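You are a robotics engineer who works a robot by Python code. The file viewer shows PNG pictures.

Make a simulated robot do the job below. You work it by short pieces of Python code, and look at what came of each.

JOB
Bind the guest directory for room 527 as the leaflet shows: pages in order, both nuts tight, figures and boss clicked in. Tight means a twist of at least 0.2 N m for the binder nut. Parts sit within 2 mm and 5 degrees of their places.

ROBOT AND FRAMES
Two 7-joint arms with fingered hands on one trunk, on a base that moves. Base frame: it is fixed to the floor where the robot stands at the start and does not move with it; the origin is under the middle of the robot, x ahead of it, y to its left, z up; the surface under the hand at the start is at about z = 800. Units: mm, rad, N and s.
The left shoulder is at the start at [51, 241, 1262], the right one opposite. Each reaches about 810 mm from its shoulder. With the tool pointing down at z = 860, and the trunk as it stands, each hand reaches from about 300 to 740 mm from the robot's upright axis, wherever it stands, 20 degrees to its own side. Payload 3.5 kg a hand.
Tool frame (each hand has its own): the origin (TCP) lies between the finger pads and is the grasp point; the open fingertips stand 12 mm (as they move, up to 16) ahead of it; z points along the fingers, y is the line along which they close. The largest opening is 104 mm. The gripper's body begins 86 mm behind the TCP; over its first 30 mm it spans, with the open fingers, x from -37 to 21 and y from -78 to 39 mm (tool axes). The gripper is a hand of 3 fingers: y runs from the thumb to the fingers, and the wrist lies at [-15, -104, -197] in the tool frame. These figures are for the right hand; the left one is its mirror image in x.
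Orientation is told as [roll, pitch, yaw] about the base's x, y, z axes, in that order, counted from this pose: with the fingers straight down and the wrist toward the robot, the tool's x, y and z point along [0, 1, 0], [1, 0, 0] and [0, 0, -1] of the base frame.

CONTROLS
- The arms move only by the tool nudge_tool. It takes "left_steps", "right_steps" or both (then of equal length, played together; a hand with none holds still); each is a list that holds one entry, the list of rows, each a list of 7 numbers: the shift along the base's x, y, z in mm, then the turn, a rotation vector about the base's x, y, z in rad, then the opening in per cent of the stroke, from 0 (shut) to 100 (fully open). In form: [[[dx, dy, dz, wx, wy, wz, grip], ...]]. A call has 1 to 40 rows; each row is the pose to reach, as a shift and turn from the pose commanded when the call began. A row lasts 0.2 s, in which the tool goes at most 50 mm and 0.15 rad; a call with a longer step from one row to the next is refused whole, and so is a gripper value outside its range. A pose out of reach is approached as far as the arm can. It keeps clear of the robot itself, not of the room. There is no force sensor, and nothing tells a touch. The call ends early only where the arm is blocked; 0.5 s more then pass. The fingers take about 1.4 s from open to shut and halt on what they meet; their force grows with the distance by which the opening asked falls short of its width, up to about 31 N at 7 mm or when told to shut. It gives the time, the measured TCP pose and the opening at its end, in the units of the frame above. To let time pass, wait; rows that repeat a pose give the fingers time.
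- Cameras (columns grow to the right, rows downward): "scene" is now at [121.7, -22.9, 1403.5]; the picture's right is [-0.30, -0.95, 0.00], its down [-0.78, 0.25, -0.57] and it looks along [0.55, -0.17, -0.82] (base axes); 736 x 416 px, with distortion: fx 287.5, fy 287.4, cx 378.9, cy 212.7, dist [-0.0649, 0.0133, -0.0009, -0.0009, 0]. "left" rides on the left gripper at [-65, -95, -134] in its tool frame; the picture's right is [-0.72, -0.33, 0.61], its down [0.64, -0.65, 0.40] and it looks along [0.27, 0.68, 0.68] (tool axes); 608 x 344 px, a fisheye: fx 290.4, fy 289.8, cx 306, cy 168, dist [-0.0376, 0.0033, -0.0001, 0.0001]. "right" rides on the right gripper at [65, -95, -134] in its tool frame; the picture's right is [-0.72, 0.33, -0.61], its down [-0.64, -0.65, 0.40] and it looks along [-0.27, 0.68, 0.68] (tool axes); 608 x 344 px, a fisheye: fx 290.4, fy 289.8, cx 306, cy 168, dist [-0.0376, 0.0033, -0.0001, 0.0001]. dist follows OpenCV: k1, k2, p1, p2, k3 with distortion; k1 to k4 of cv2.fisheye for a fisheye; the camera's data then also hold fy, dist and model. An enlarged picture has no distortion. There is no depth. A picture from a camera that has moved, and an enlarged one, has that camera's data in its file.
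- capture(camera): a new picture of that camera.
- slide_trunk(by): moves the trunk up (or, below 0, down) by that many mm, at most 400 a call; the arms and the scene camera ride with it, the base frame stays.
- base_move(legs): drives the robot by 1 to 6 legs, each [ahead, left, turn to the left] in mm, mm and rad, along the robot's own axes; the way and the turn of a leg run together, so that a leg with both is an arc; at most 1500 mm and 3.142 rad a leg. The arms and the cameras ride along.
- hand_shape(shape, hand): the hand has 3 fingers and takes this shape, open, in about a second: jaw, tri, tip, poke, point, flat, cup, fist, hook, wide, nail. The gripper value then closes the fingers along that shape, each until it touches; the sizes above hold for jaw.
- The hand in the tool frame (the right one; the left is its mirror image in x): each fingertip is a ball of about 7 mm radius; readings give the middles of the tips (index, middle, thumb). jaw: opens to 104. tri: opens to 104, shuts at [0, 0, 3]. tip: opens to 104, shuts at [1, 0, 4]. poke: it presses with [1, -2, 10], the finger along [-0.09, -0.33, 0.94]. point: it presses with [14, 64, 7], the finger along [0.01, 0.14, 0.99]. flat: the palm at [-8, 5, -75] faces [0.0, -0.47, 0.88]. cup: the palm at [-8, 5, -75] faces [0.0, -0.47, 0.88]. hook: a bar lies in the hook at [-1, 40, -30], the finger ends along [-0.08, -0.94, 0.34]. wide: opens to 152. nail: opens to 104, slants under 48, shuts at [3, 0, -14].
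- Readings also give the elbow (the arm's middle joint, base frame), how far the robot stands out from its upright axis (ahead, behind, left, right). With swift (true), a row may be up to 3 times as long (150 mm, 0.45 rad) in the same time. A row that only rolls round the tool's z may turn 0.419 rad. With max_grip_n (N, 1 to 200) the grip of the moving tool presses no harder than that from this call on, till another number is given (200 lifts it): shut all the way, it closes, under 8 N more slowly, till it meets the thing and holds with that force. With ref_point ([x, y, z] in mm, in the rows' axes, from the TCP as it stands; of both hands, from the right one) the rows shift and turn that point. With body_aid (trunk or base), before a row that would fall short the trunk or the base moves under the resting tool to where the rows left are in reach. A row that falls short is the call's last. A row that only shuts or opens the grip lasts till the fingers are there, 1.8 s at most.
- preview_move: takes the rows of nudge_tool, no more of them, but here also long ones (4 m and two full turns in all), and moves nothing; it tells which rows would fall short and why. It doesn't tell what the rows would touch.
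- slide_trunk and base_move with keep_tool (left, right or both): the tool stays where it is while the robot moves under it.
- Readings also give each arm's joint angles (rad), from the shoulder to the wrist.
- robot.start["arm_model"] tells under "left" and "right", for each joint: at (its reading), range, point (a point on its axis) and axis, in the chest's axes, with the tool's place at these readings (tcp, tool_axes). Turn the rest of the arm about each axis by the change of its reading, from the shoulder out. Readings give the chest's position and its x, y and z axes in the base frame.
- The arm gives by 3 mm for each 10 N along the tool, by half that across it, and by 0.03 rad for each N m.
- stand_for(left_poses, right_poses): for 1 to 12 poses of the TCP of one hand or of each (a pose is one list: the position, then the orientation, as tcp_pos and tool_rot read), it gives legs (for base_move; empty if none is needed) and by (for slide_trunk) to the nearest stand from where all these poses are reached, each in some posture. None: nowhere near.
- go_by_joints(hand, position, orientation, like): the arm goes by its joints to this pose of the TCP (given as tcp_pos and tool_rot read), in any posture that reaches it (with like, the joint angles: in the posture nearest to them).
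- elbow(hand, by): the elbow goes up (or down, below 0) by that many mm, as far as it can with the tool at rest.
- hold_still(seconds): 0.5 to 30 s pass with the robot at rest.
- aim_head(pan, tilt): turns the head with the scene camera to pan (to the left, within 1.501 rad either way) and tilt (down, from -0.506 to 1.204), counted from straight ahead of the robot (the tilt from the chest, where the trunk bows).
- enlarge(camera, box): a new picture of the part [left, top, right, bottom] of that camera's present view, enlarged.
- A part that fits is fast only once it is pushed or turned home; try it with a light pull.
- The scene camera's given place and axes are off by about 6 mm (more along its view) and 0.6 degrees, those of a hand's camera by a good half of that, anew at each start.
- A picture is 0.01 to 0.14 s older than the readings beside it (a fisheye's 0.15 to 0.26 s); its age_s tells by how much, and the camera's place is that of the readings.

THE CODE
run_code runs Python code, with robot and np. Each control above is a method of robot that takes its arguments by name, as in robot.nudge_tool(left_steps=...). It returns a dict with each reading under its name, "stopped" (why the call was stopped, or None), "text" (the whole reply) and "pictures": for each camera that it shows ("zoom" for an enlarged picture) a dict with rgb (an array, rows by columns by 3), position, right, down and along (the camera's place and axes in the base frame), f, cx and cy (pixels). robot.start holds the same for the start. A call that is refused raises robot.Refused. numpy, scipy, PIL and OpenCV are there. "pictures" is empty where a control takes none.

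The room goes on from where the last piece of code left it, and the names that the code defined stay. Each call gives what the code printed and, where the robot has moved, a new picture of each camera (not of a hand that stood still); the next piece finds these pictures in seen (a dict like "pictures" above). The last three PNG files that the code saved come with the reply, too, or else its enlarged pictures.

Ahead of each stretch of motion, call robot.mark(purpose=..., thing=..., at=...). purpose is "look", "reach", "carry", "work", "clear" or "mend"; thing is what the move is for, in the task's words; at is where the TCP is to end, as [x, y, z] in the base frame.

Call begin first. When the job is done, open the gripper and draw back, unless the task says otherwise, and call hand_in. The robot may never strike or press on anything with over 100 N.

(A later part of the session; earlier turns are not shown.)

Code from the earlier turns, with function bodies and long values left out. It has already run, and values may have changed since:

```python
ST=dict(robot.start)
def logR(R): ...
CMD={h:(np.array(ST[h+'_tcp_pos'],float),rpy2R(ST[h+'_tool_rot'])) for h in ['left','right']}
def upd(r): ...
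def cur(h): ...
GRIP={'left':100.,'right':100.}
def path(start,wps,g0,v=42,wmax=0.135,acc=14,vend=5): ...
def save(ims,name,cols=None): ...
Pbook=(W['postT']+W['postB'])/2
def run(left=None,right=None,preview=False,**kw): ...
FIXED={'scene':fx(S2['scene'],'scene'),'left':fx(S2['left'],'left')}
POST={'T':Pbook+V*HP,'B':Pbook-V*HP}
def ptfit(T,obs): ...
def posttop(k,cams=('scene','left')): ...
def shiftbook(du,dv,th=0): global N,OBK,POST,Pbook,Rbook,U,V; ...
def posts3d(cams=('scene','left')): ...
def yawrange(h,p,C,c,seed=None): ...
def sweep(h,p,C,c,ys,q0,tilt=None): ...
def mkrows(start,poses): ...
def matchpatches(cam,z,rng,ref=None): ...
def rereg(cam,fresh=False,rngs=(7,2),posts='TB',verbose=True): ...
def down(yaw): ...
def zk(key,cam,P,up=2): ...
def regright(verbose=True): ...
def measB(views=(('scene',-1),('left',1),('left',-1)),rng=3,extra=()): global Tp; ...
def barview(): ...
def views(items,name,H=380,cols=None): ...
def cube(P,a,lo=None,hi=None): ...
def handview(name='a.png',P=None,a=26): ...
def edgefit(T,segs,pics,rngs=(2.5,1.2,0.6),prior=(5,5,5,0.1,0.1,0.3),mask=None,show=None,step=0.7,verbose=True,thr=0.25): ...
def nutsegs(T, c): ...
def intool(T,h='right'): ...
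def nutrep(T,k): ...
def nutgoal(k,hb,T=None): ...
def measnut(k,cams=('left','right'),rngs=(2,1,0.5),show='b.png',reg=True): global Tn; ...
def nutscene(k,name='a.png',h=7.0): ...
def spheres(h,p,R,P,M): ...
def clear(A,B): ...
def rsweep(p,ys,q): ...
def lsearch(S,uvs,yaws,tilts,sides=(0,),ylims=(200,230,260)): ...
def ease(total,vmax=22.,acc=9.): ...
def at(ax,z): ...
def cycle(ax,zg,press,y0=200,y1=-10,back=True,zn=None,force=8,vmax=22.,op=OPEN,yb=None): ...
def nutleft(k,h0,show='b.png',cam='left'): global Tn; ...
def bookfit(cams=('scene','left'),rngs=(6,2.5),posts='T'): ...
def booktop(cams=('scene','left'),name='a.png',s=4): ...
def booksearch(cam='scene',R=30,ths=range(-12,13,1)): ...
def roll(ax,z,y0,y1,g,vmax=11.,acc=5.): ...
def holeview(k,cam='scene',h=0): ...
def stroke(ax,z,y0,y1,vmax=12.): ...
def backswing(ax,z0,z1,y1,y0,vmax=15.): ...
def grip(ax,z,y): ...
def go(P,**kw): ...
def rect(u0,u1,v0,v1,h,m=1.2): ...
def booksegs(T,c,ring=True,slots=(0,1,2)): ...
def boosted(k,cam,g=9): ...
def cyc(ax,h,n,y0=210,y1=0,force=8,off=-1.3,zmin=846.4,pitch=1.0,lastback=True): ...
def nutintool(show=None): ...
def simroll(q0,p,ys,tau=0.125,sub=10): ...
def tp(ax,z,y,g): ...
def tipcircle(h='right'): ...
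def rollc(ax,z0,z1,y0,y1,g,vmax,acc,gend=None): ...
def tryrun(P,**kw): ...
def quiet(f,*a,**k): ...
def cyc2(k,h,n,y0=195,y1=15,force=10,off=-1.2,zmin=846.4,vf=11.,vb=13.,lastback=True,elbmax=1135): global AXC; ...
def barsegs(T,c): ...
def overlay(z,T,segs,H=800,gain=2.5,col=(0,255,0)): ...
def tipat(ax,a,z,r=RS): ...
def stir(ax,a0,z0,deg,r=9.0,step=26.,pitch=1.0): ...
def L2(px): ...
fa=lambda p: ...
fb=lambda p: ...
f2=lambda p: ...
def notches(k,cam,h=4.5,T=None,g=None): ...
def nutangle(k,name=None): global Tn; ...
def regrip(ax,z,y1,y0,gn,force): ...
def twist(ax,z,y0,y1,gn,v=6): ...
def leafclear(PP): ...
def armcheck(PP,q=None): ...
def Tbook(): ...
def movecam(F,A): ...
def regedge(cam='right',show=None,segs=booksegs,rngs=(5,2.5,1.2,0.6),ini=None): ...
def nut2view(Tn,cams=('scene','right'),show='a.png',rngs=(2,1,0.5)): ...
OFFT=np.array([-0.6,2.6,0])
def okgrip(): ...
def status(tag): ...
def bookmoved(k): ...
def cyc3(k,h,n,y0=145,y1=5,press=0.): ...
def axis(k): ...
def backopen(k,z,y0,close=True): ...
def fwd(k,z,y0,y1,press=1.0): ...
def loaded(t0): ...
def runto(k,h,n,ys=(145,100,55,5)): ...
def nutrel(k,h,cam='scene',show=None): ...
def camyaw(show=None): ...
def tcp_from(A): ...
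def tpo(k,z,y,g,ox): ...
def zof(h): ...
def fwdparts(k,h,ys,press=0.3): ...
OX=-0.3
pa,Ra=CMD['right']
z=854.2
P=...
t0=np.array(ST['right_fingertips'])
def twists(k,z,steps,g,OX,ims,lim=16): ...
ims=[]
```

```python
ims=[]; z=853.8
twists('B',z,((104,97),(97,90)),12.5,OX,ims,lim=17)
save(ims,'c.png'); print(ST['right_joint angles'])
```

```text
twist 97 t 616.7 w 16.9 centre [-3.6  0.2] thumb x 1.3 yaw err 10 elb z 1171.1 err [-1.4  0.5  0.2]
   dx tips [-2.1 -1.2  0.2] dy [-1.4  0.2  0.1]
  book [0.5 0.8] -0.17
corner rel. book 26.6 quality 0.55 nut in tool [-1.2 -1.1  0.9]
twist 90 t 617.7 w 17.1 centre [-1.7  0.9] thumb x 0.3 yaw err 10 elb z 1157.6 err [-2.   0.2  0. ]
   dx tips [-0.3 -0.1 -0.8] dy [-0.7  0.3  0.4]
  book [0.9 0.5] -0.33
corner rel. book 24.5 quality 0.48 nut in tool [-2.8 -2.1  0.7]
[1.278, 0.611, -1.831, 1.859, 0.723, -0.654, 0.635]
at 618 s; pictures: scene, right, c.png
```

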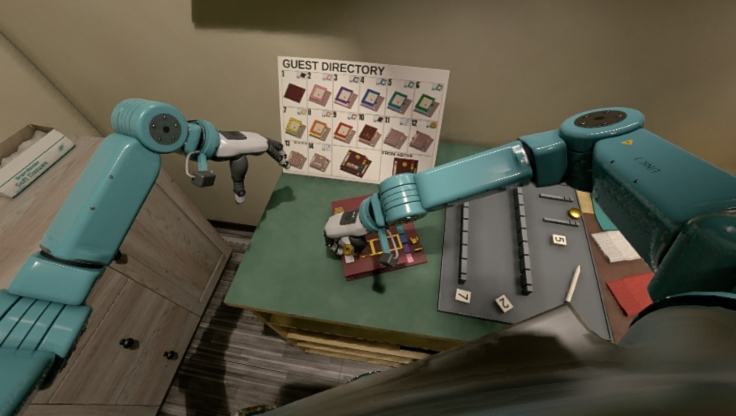

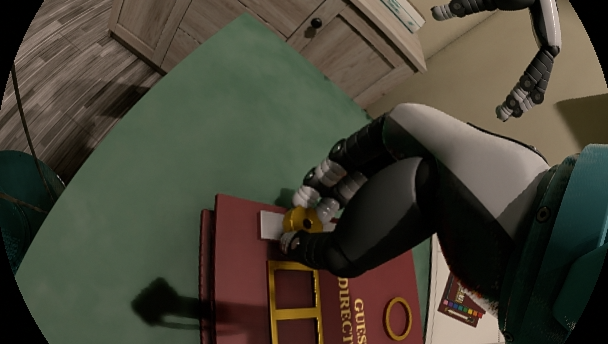

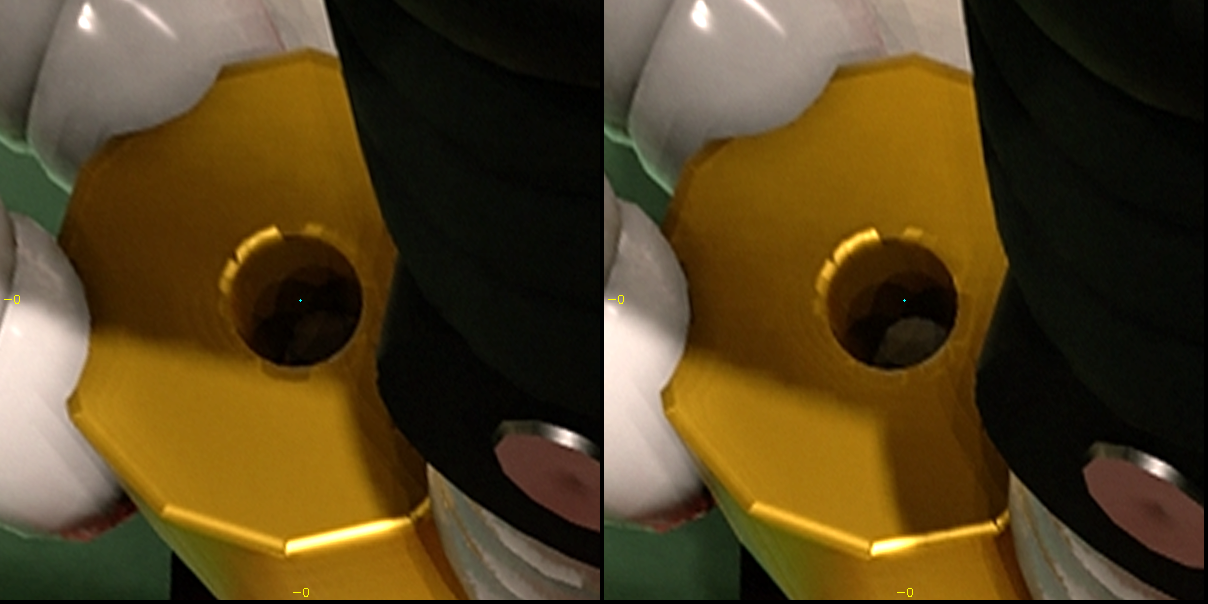

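```python
A1=camyaw('a.png'); c1=cur('right')
robot.mark(purpose='clear',thing='near binder nut',at=[float(x) for x in CMD['right'][0]])
pa,Ra=CMD['right']
quiet(go,[(pa,Ra,36)]*3,max_grip_n=28); status('open'); A2=camyaw(); c2=cur('right')
print('camera springback mrad',(logR(A2[1]@A1[1].T)*1000).round(1),'reading',(logR(c2[1]@c1[1].T)*1000).round(1))
print('tcp shift',(tcp_from(A2)-tcp_from(A1)).round(2),(c2[0]-c1[0]).round(2))
bookmoved('B'); print(Pbook,POST)
save([nutrel('T',3),nutrel('B',3),nutangle('B')],'c.png')
```

```text
open t 619.3 w 37.8 centre [-1.6  0.3] thumb x -0.1 yaw err 2 elb z 1156.8 err [ 1.6  0.2 -1.2]
camera springback mrad [-40.6  72.7 -17.2] reading [-0.  2. -8.]
tcp shift [-7.74 -5.98 24.59] [ 3.6  0.  -1.2]
  book [-0.1  0.4] -0.12
[476.42  90.89 848.58] {'T': array([519.51, 116.04, 848.58]), 'B': array([433.32,  65.74, 848.58])}
scene corner rel. book 11.3 quality 0.56 centre 0.12 -0.18
scene corner rel. book 25.8 quality 0.44 centre 0.42 -0.38
corner rel. book 26.3 quality 0.49 nut in tool [ 3.3  0.7 -0.5]
at 619 s; pictures: scene, right, a.png, c.png
```

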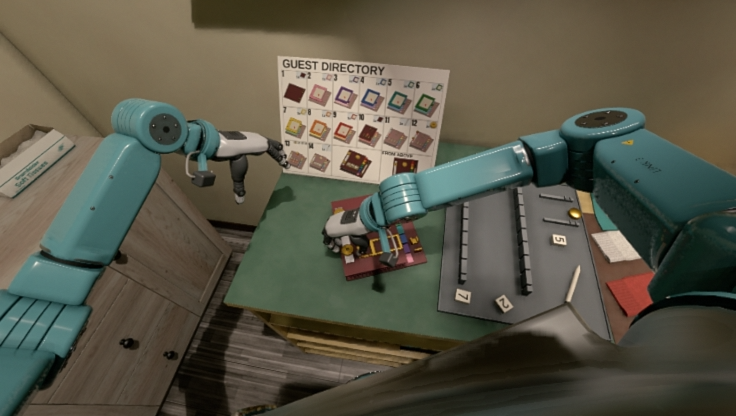

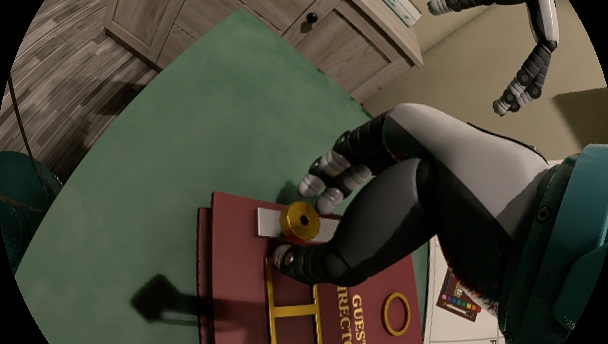

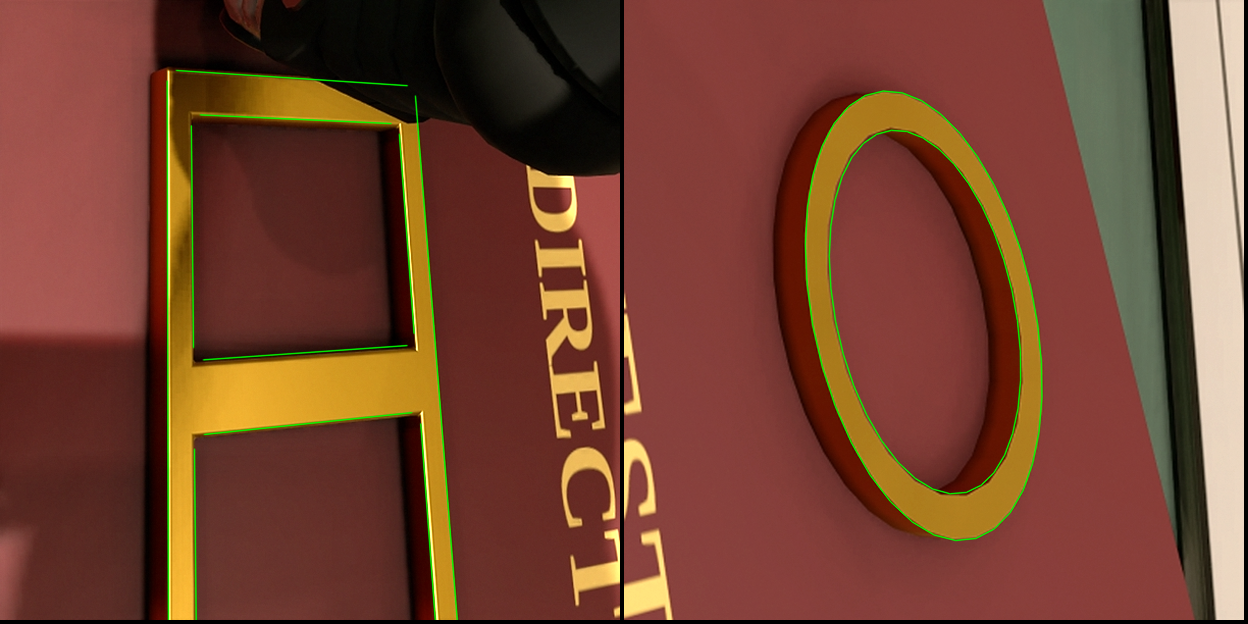

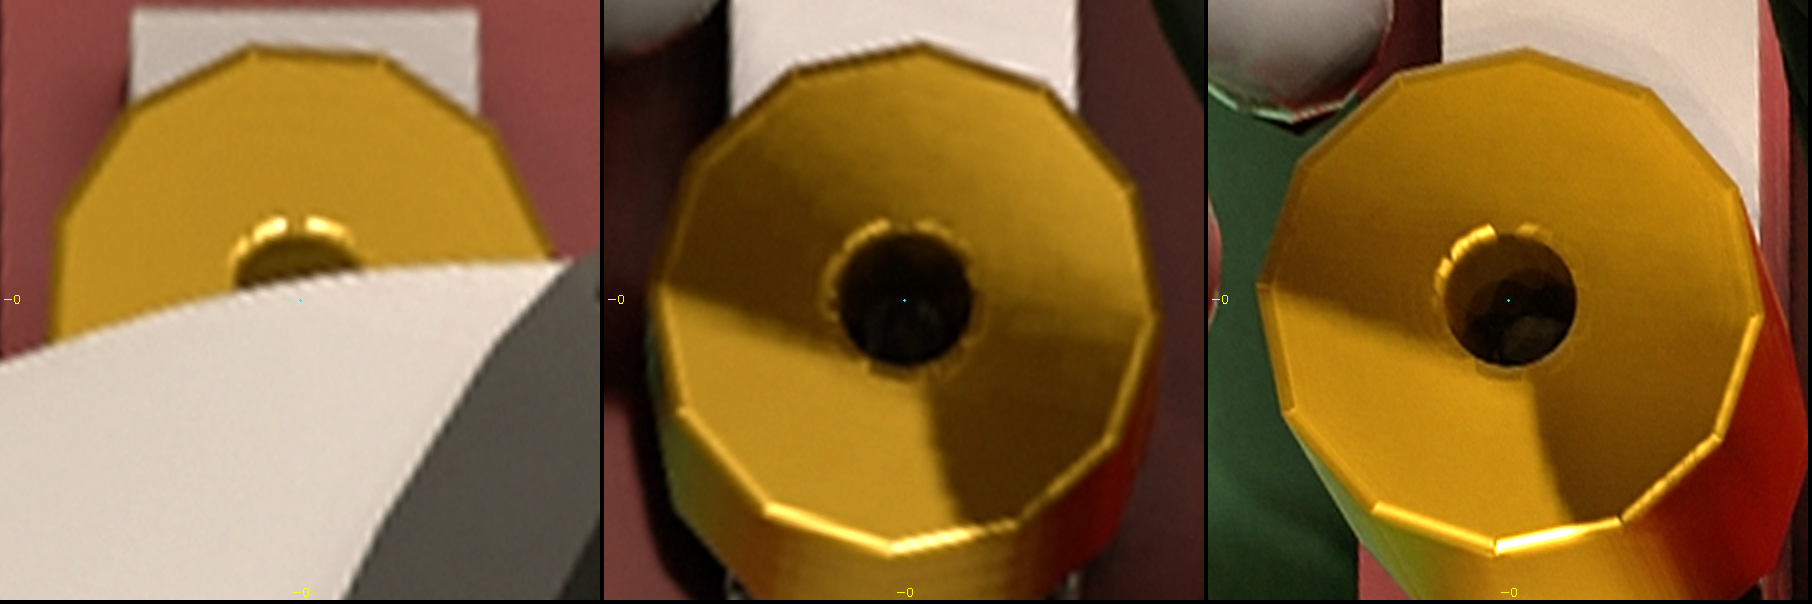

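```python
def camyaw(show=None,ini=None,rngs=(5,2.5,1.2,0.6)):
    _,o=quiet(regedge,'right',show=show,ini=ini,rngs=rngs); print(o.strip()); G=FIXED.pop('right'); return np.array(G['position']),np.c_[G['right'],G['down'],G['along']]
A2=camyaw('a.png',ini=np.array([0.5,1.5,0.5]),rngs=(2.5,1.2,0.6))
print('camera springback mrad',(logR(A2[1]@A1[1].T)*1000).round(1)); print('tcp shift',(tcp_from(A2)-tcp_from(A1)).round(2))
save([nutrel('T',3,'left'),nutrel('T',3)],'c.png')
views([('left',cube(POST['T'],40,-14,30)),('scene',cube(POST['T'],40,-14,30))],'b.png',H=600)
```

```text
edgefit n [138, 57] inl 0.72 med 0.07
right book seen at [-1.7  -0.16  1.02] [-0.23  1.59  0.84]
camera springback mrad [ -1.1 -25.8 -30.5]
tcp shift [ 2.14  4.46 -2.69]
left corner rel. book 11.3 quality 0.79 centre -0.18 -0.28
scene corner rel. book 11.2 quality 0.54 centre 0.12 -0.18
at 619 s; pictures: a.png, c.png, b.png
```

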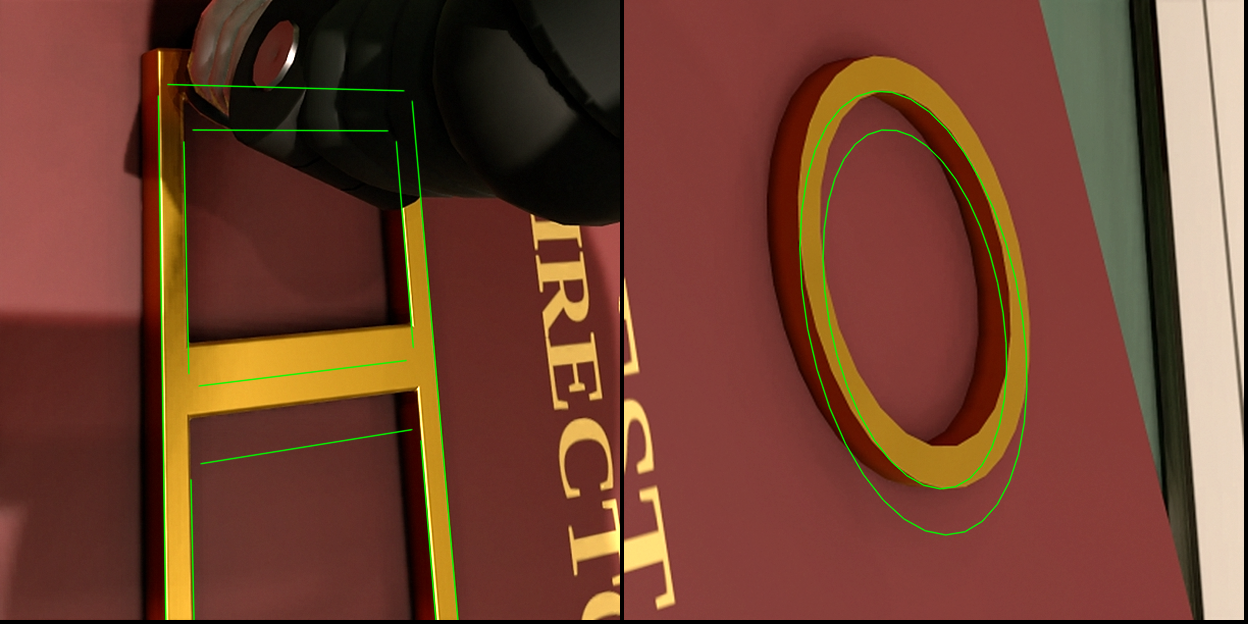

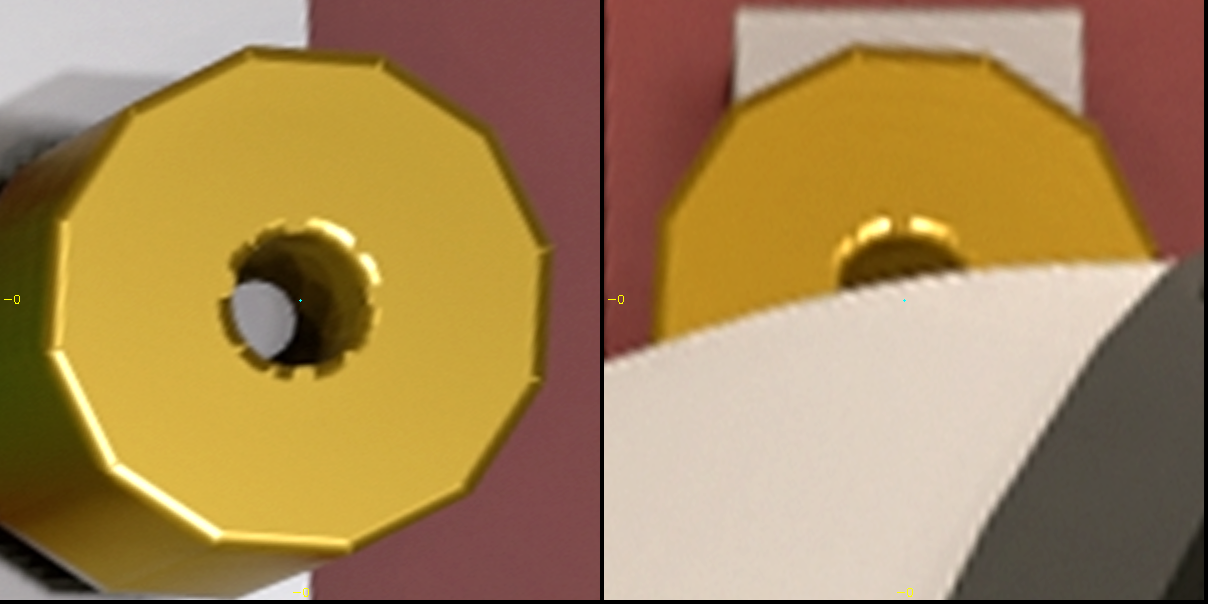

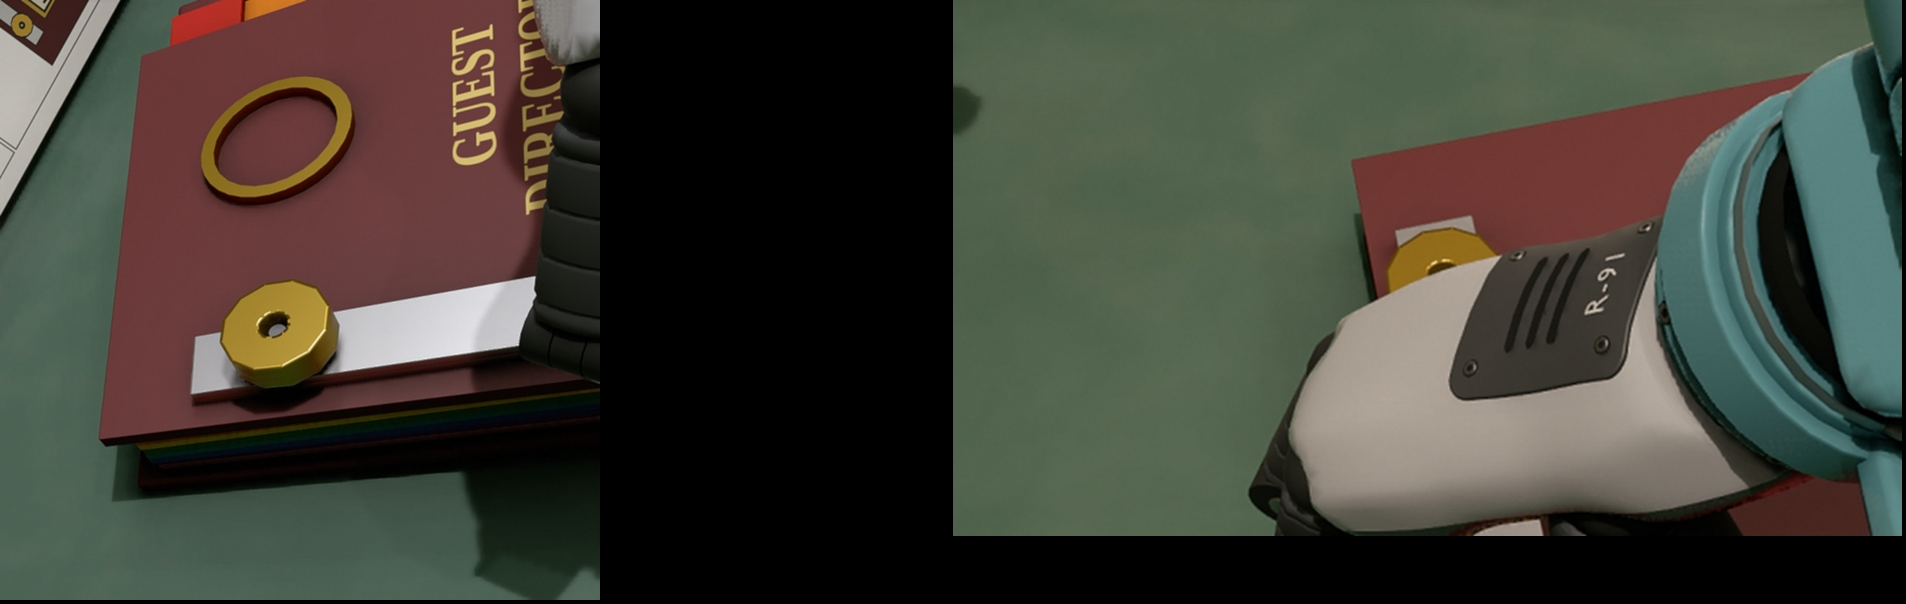

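```python
for i in range(3):
    upd(robot.hold_still(seconds=6)); print(ST['time']); 
    a=nutrel('T',3,'left'); b=nutrel('B',3); c=nutangle('B')
save([a,b,c],'c.png')
```

```text
625.3
left corner rel. book 11.4 quality 0.78 centre -0.12 -0.32
scene corner rel. book 26.0 quality 0.45 centre 0.42 -0.38
corner rel. book 26.4 quality 0.48 nut in tool [ 3.2  0.8 -0.5]
631.3
left corner rel. book 11.3 quality 0.79 centre -0.12 -0.32
scene corner rel. book 26.0 quality 0.46 centre 0.48 -0.32
corner rel. book 26.1 quality 0.51 nut in tool [ 3.2  0.8 -0.5]
637.3
left corner rel. book 11.3 quality 0.79 centre -0.12 -0.32
scene corner rel. book 26.0 quality 0.45 centre 0.48 -0.32
corner rel. book 26.2 quality 0.49 nut in tool [ 3.2  0.8 -0.5]
at 637 s; pictures: scene, c.png
```

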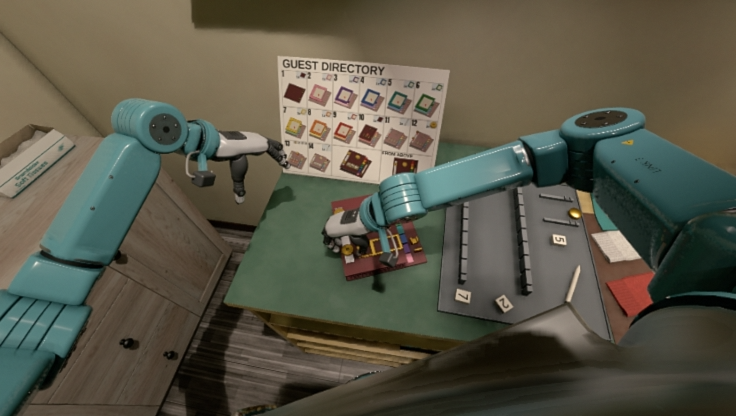

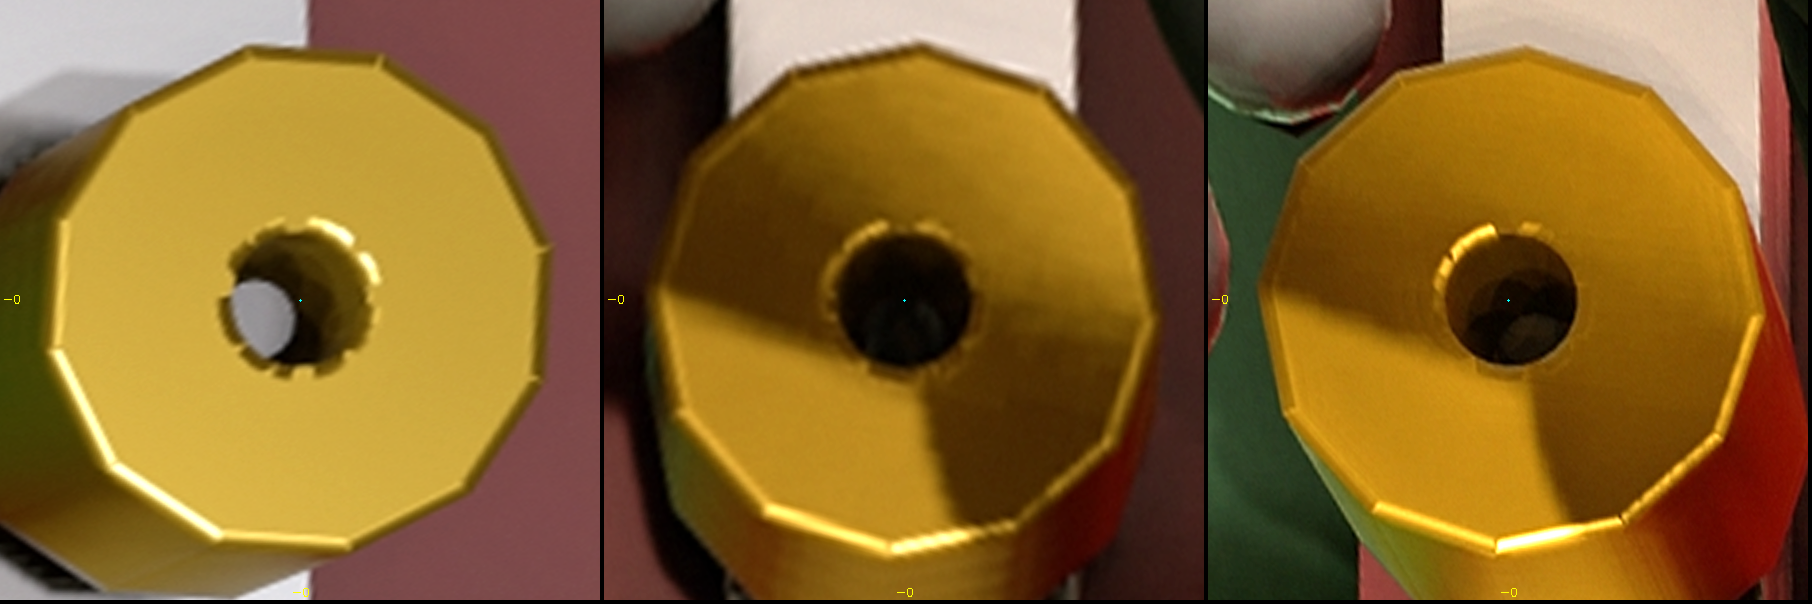

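```python
z=854.1; OX=-0.3
p0=CMD['right'][0]; pT,RT,_=tpo('T',z,160,33,OX)
W_=[dict(p=at(p0,874),R=down(92),g=38,r=6),dict(p=at(pT,874),R=RT,g=35,r=6),dict(p=pT,R=RT,g=33,v=7)]
P=path(CMD['right'],W_,GRIP['right'],v=30); P+=[P[-1]]
print(len(P)); armcheck(P)
if run(right=mkrows(CMD['right'],P),preview=True):
    robot.mark(purpose='reach',thing='far binder nut',at=[float(x) for x in pT])
    quiet(go,P,max_grip_n=28); status('open'); im=nutangle('T'); nutintool(); save([im,nutrel('B',3,'left'),nutrel('B',3)],'c.png')
```

```text
14
left clear 65 leaflet 110 ik err 3.2 max joint speed 2.5 min|q6| 0.4 q end [ 1.29 -0.09 -1.7   0.2   2.2  -1.44 -2.04] elbow [ 437.  -94. 1154.]
14 rows; right hand would fall short: row 12, 13, 14 (row 12: the arm is stretched; short by 5.0 mm and 0.0 rad; the last pose is in reach with the trunk moved by -100.0 mm; with body_aid the robot looks for a place from which the rows are in reach)
at 637 s; pictures: scene
```

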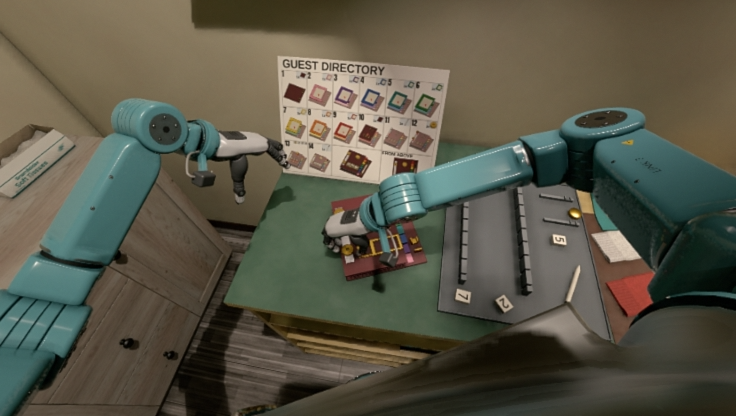

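```python
pT,RT,_=tpo('T',z,146,33,OX)
W_=[dict(p=at(p0,874),R=down(92),g=38,r=6),dict(p=at(pT,874),R=RT,g=35,r=6),dict(p=pT,R=RT,g=33,v=7)]
P=path(CMD['right'],W_,GRIP['right'],v=26); P+=[P[-1]]
print(len(P)); armcheck(P)
if run(right=mkrows(CMD['right'],P),preview=True):
    robot.mark(purpose='reach',thing='far binder nut',at=[float(x) for x in pT])
    quiet(go,P,max_grip_n=28); status('open'); im=nutangle('T'); nutintool(); save([im,nutrel('B',3,'left'),nutrel('B',3)],'c.png')
```

```text
12
left clear 63 leaflet 120 ik err 0.0 max joint speed 2.6 min|q6| 0.42 q end [ 1.31  0.16 -1.7   0.68  2.19 -1.16 -1.67] elbow [ 485. -152. 1156.]
12 rows; every row is in reach
open t 640.0 w 35.5 centre [-2.1  0.3] thumb x -0.3 yaw err -4 elb z 1151.7 err [-0.6  0.2 -0.8]
corner rel. book 11.4 quality 0.73 nut in tool [ 0.9 -2.5  0.2]
edgefit n [144] inl 0.83 med 0.056
in tool [ 0.21 -1.82  0.69] tilt(deg) about tool x,y [1.24 1.76] corner dir -17.4
left corner rel. book 26.6 quality 0.81 centre 0.72 -0.22
scene corner rel. book 26.2 quality 0.6 centre 0.52 -0.72
at 640 s; pictures: scene, right, c.png
```

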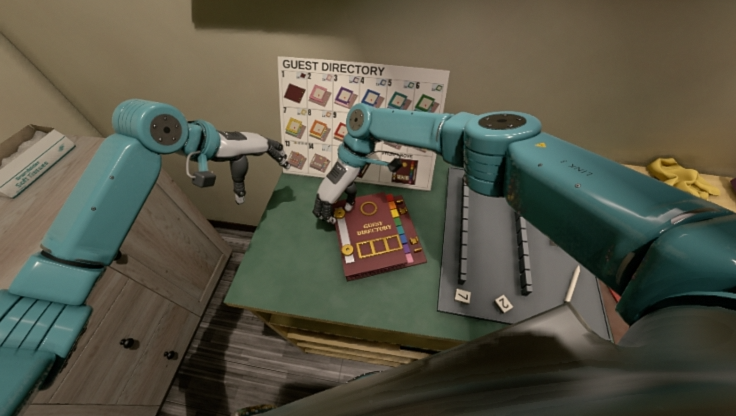

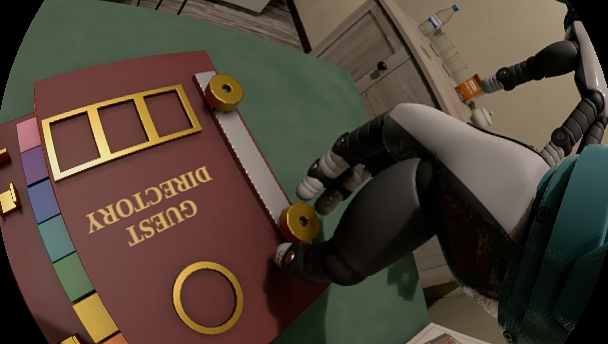

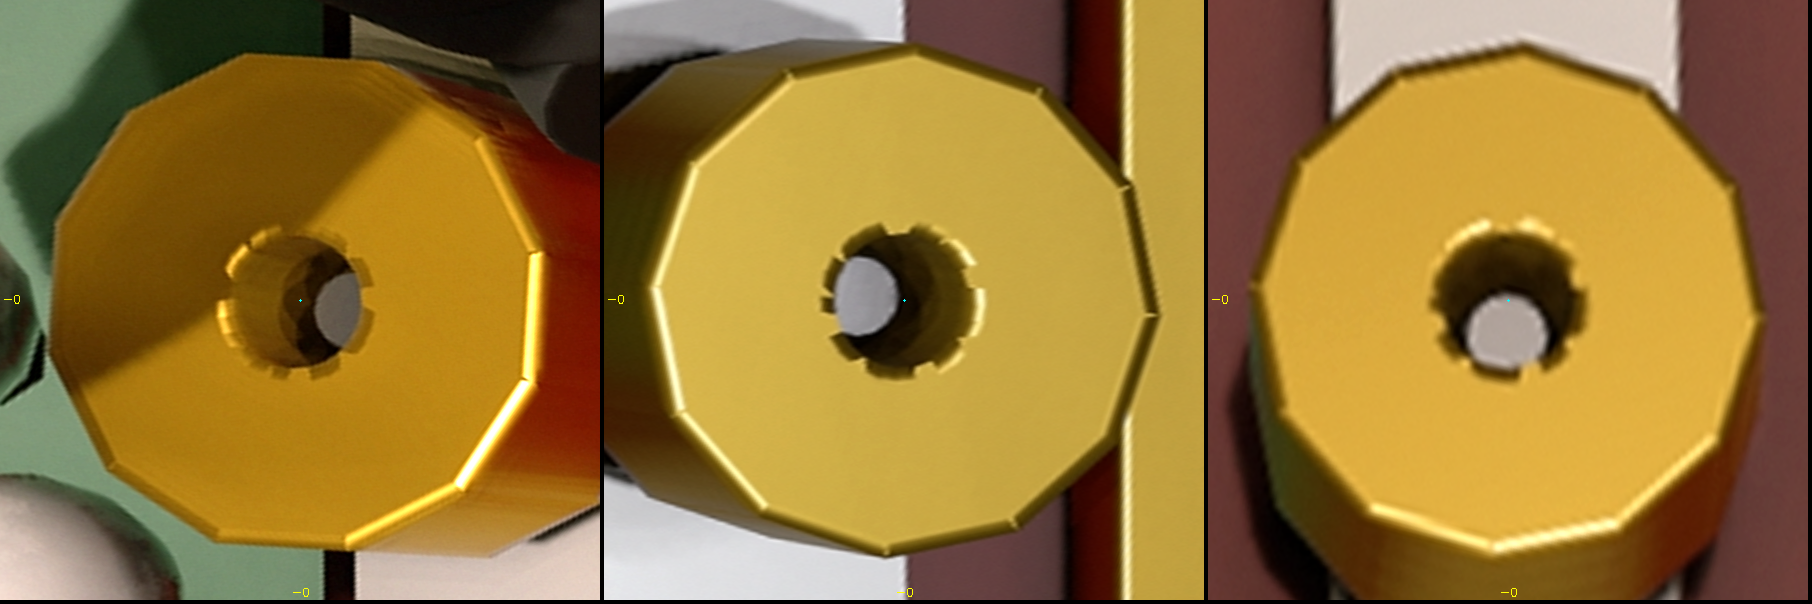

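```python
OFFT=OFFT+np.array([0.6,-0.6,0]); z=854.1
robot.mark(purpose='work',thing='far binder nut',at=[float(x) for x in pT])
quiet(go,[tpo('T',z,146,30,OX)]+[tpo('T',z,146,12,OX)]*5,max_grip_n=30); status('grip'); t0=np.array(ST['right_fingertips']); print(t0)
ims=[nutangle('T')]
if okgrip() and cur('right')[0][2]-z<0.8: twists('T',z,((146,128),(128,120),(120,112)),12,OX,ims,lim=18)
ims.append(nutrel('B',3)); save(ims,'c.png',cols=3)
```

```text
grip t 642.3 w 18.0 centre [-1.8  1.1] thumb x 1.5 yaw err 4 elb z 1151.4 err [-0.4 -0.9 -0.4]
[[  4.9  16.7   3.7]
 [-11.3  15.2   3.8]
 [  1.5 -15.5   2. ]]
corner rel. book 11.9 quality 0.72 nut in tool [-1.6 -0.1  0.6]
twist 128 t 643.7 w 16.9 centre [-1.8  1.4] thumb x -2.5 yaw err 8 elb z 1160.3 err [-0.4 -0.6 -0.6]
   dx tips [ 3.1  0.3 -4. ] dy [-1.9  0.   0.4]
  book [-0.1  0. ] 0.05
corner rel. book 11.5 quality 0.69 nut in tool [1.  0.2 0.4]
twist 120 t 645.0 w 17.8 centre [-2.5  1.4] thumb x -1.8 yaw err 6 elb z 1165.2 err [-1.2 -1.2 -0.8]
   dx tips [ 2.5 -0.6 -3.3] dy [-2.  -0.1  0.4]
  book [0.7 0.6] -0.21
corner rel. book 10.7 quality 0.74 nut in tool [-1.7 -1.   0.2]
twist 112 t 646.0 w 17.8 centre [-2.9  1.7] thumb x -0.7 yaw err 8 elb z 1176.5 err [-0.9 -1.8 -0.3]
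   dx tips [ 2.5 -0.1 -2.2] dy [-2.   0.7  0.7]
  book [1.8 0.7] -0.69
corner rel. book 7.1 quality 0.71 nut in tool [-3.1  1.8  0.7]
scene corner rel. book 26.3 quality 0.62 centre 0.12 -0.28
at 646 s; pictures: scene, right, c.png
```

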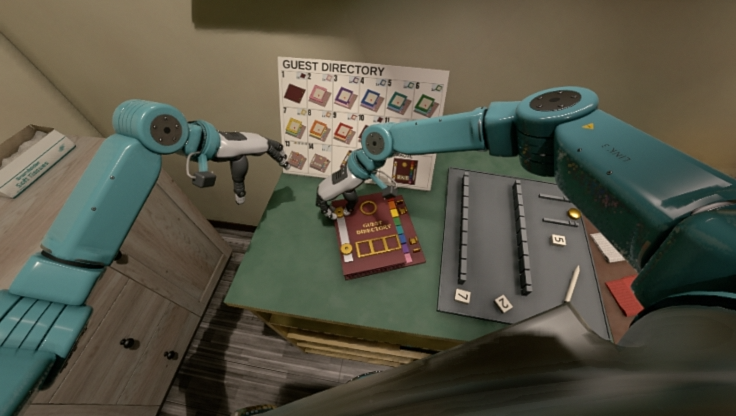

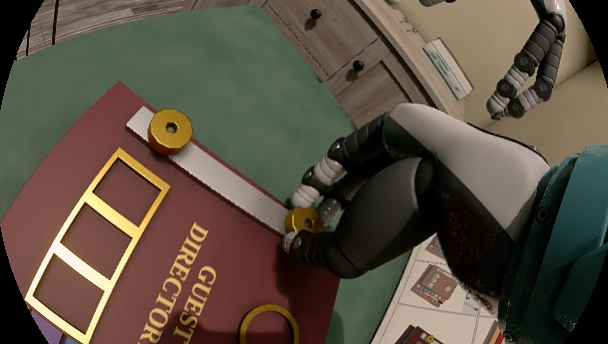

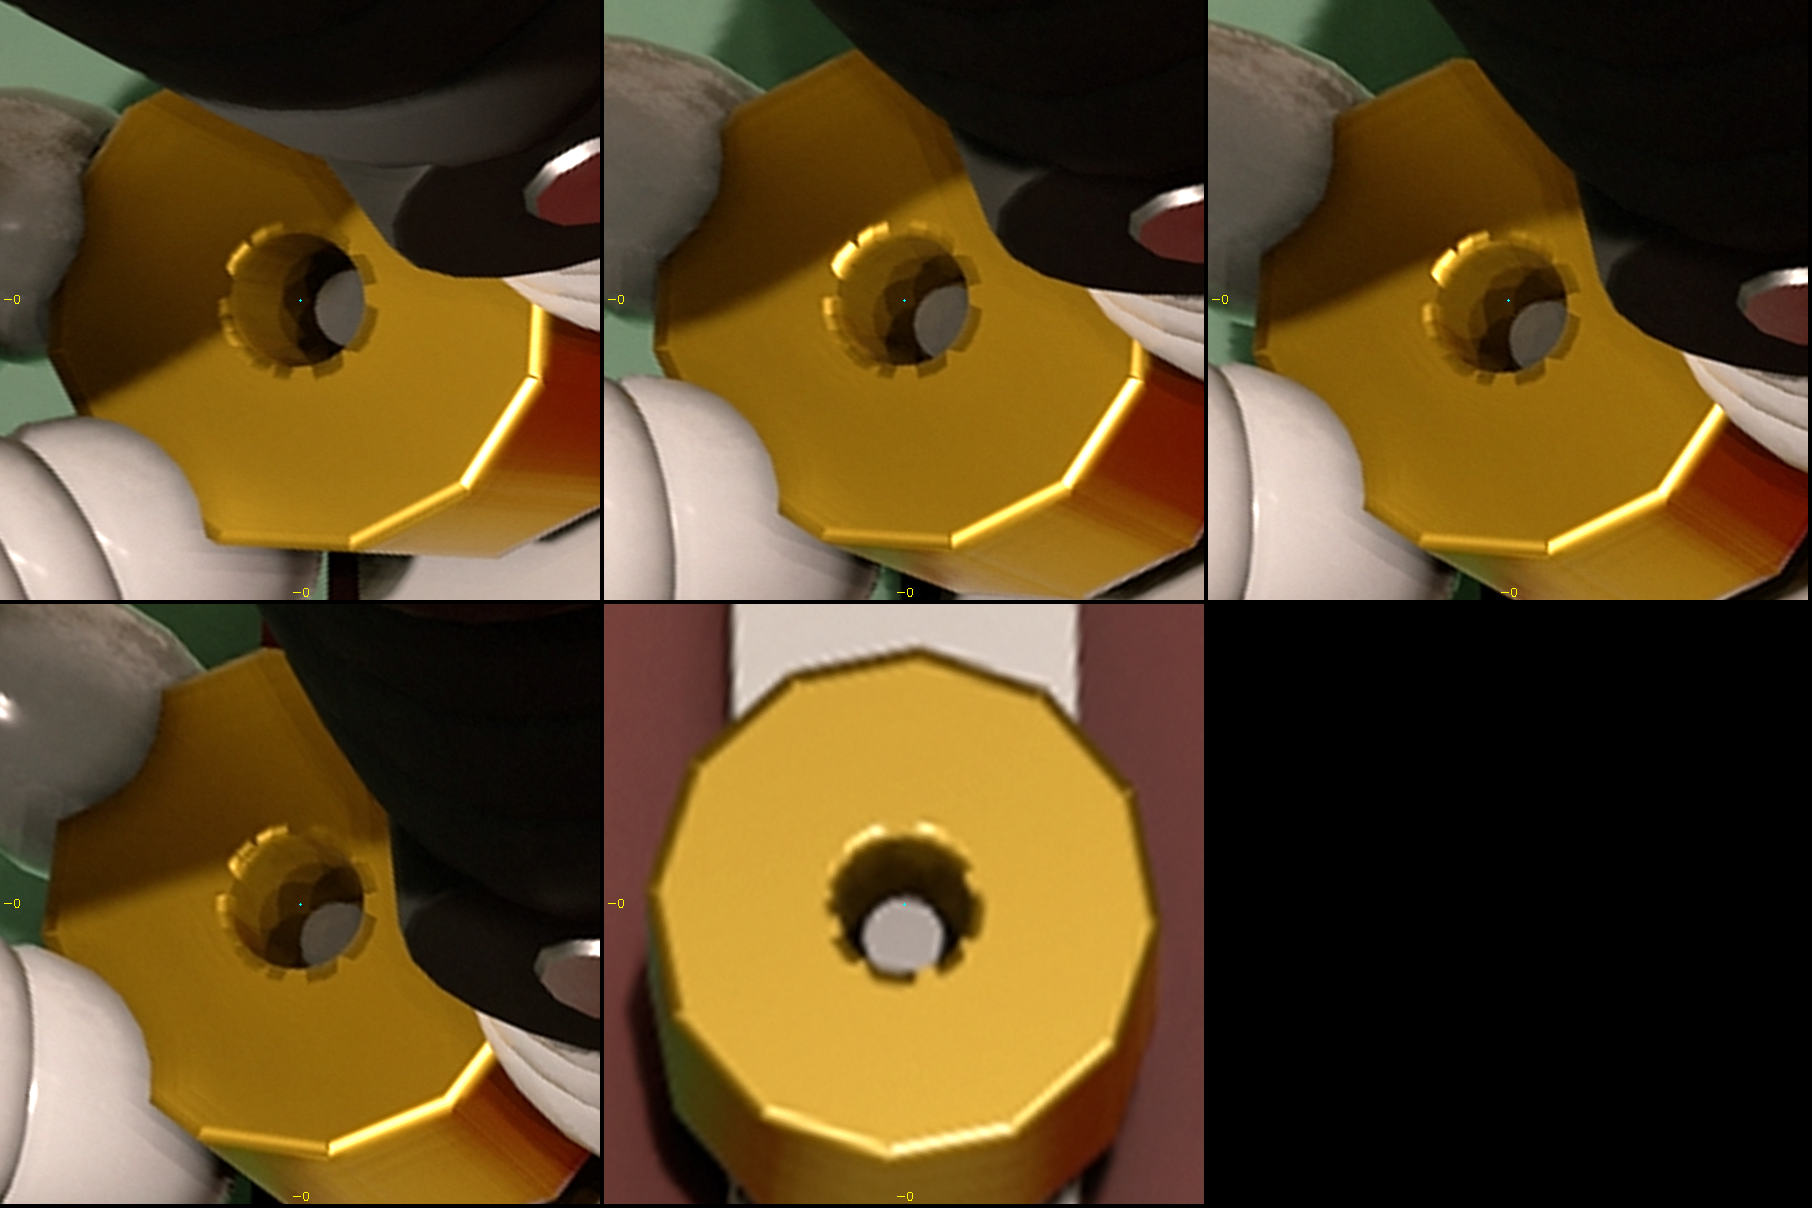

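```python
ims=[]; z=853.8
twists('T',z,((112,105),(105,98),(98,91)),12,OX,ims,lim=18)
ims.append(nutrel('B',3)); save(ims,'c.png',cols=2)
```

```text
twist 105 t 646.8 w 17.9 centre [-2.7  0.4] thumb x -0.9 yaw err 11 elb z 1186.8 err [-0.7 -0.7 -0.6]
   dx tips [ 2.5  1.  -2.4] dy [-2.   1.  -1.5]
  book [1.  0.6] -0.37
corner rel. book 2.9 quality 0.69 nut in tool [-0.4  1.5  0.1]
twist 98 t 648.1 w 10.0 centre [-3.6  3.2] thumb x 7.5 yaw err 1 elb z 1204.9 err [-1.5  2.7  2.4]
   dx tips [0.7 0.3 6. ] dy [-6.1 -2.8 14.7]
  book [ 8.9 -6.1] -2.67
corner rel. book 0.4 quality 0.58 nut in tool [ -3.4 -11.8   3. ]
halt
scene corner rel. book 26.3 quality 0.6 centre 0.18 -0.42
at 648 s; pictures: scene, right, c.png
```

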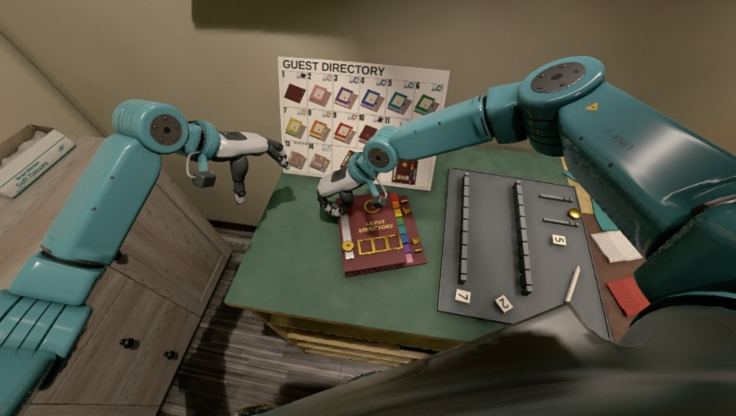

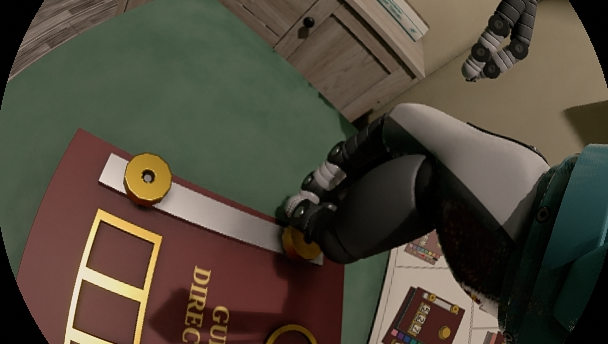

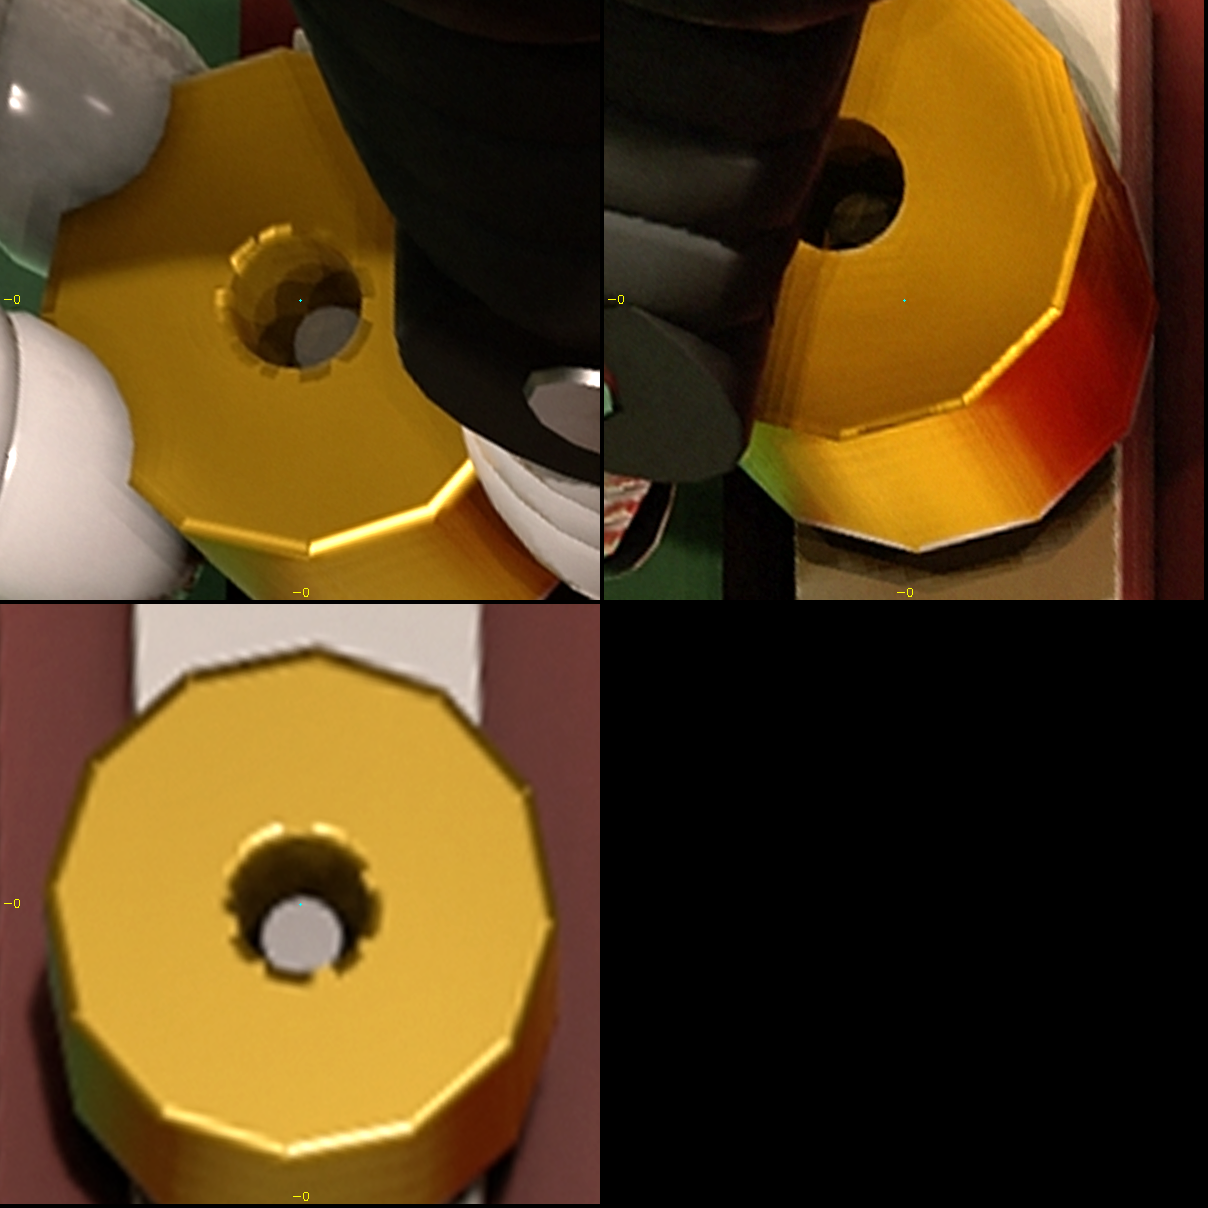

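```python
pa,Ra=CMD['right']; pc=cur('right')[0]
robot.mark(purpose='clear',thing='far binder nut',at=[float(x) for x in pc+[-3,4,45]])
P=[(pc+[-0.5,1,2],Ra,12),(pc+[-1.5,3,9],Ra,12),(pc+[-2,4,22],Ra,14),(pc+[-3,4,37],Ra,24),(pc+[-3,4,45],Ra,36),(pc+[-3,4,45],Ra,40)]
quiet(go,P); status('up')
bookfit(cams=('left','scene'),rngs=(5,2))
save([nutrel('T',3),nutrel('T',3,'left'),nutrel('B',3),nutrel('B',3,'left')],'c.png',cols=2)
print(ST['right_joint angles'])
```

```text
up t 649.9 w 40.8 centre [-3.5  0.2] thumb x 0.3 yaw err 3 elb z 1243.5 err [ 0.9  0.2 -0.4]
2 du,dv,deg [ 4.51 -5.9 ] 3.77 res [2.13 2.13]
too few 1
scene corner rel. book 11.4 quality 0.31 centre 1.92 1.58
left corner rel. book 2.7 quality 0.06 centre -2.22 1.92
scene corner rel. book 19.9 quality 0.23 centre -0.08 2.22
left corner rel. book 8.6 quality 0.9 centre -2.92 0.48
[1.639, 0.401, -2.122, 1.429, 1.794, -0.379, -0.222]
at 650 s; pictures: scene, right, c.png
```

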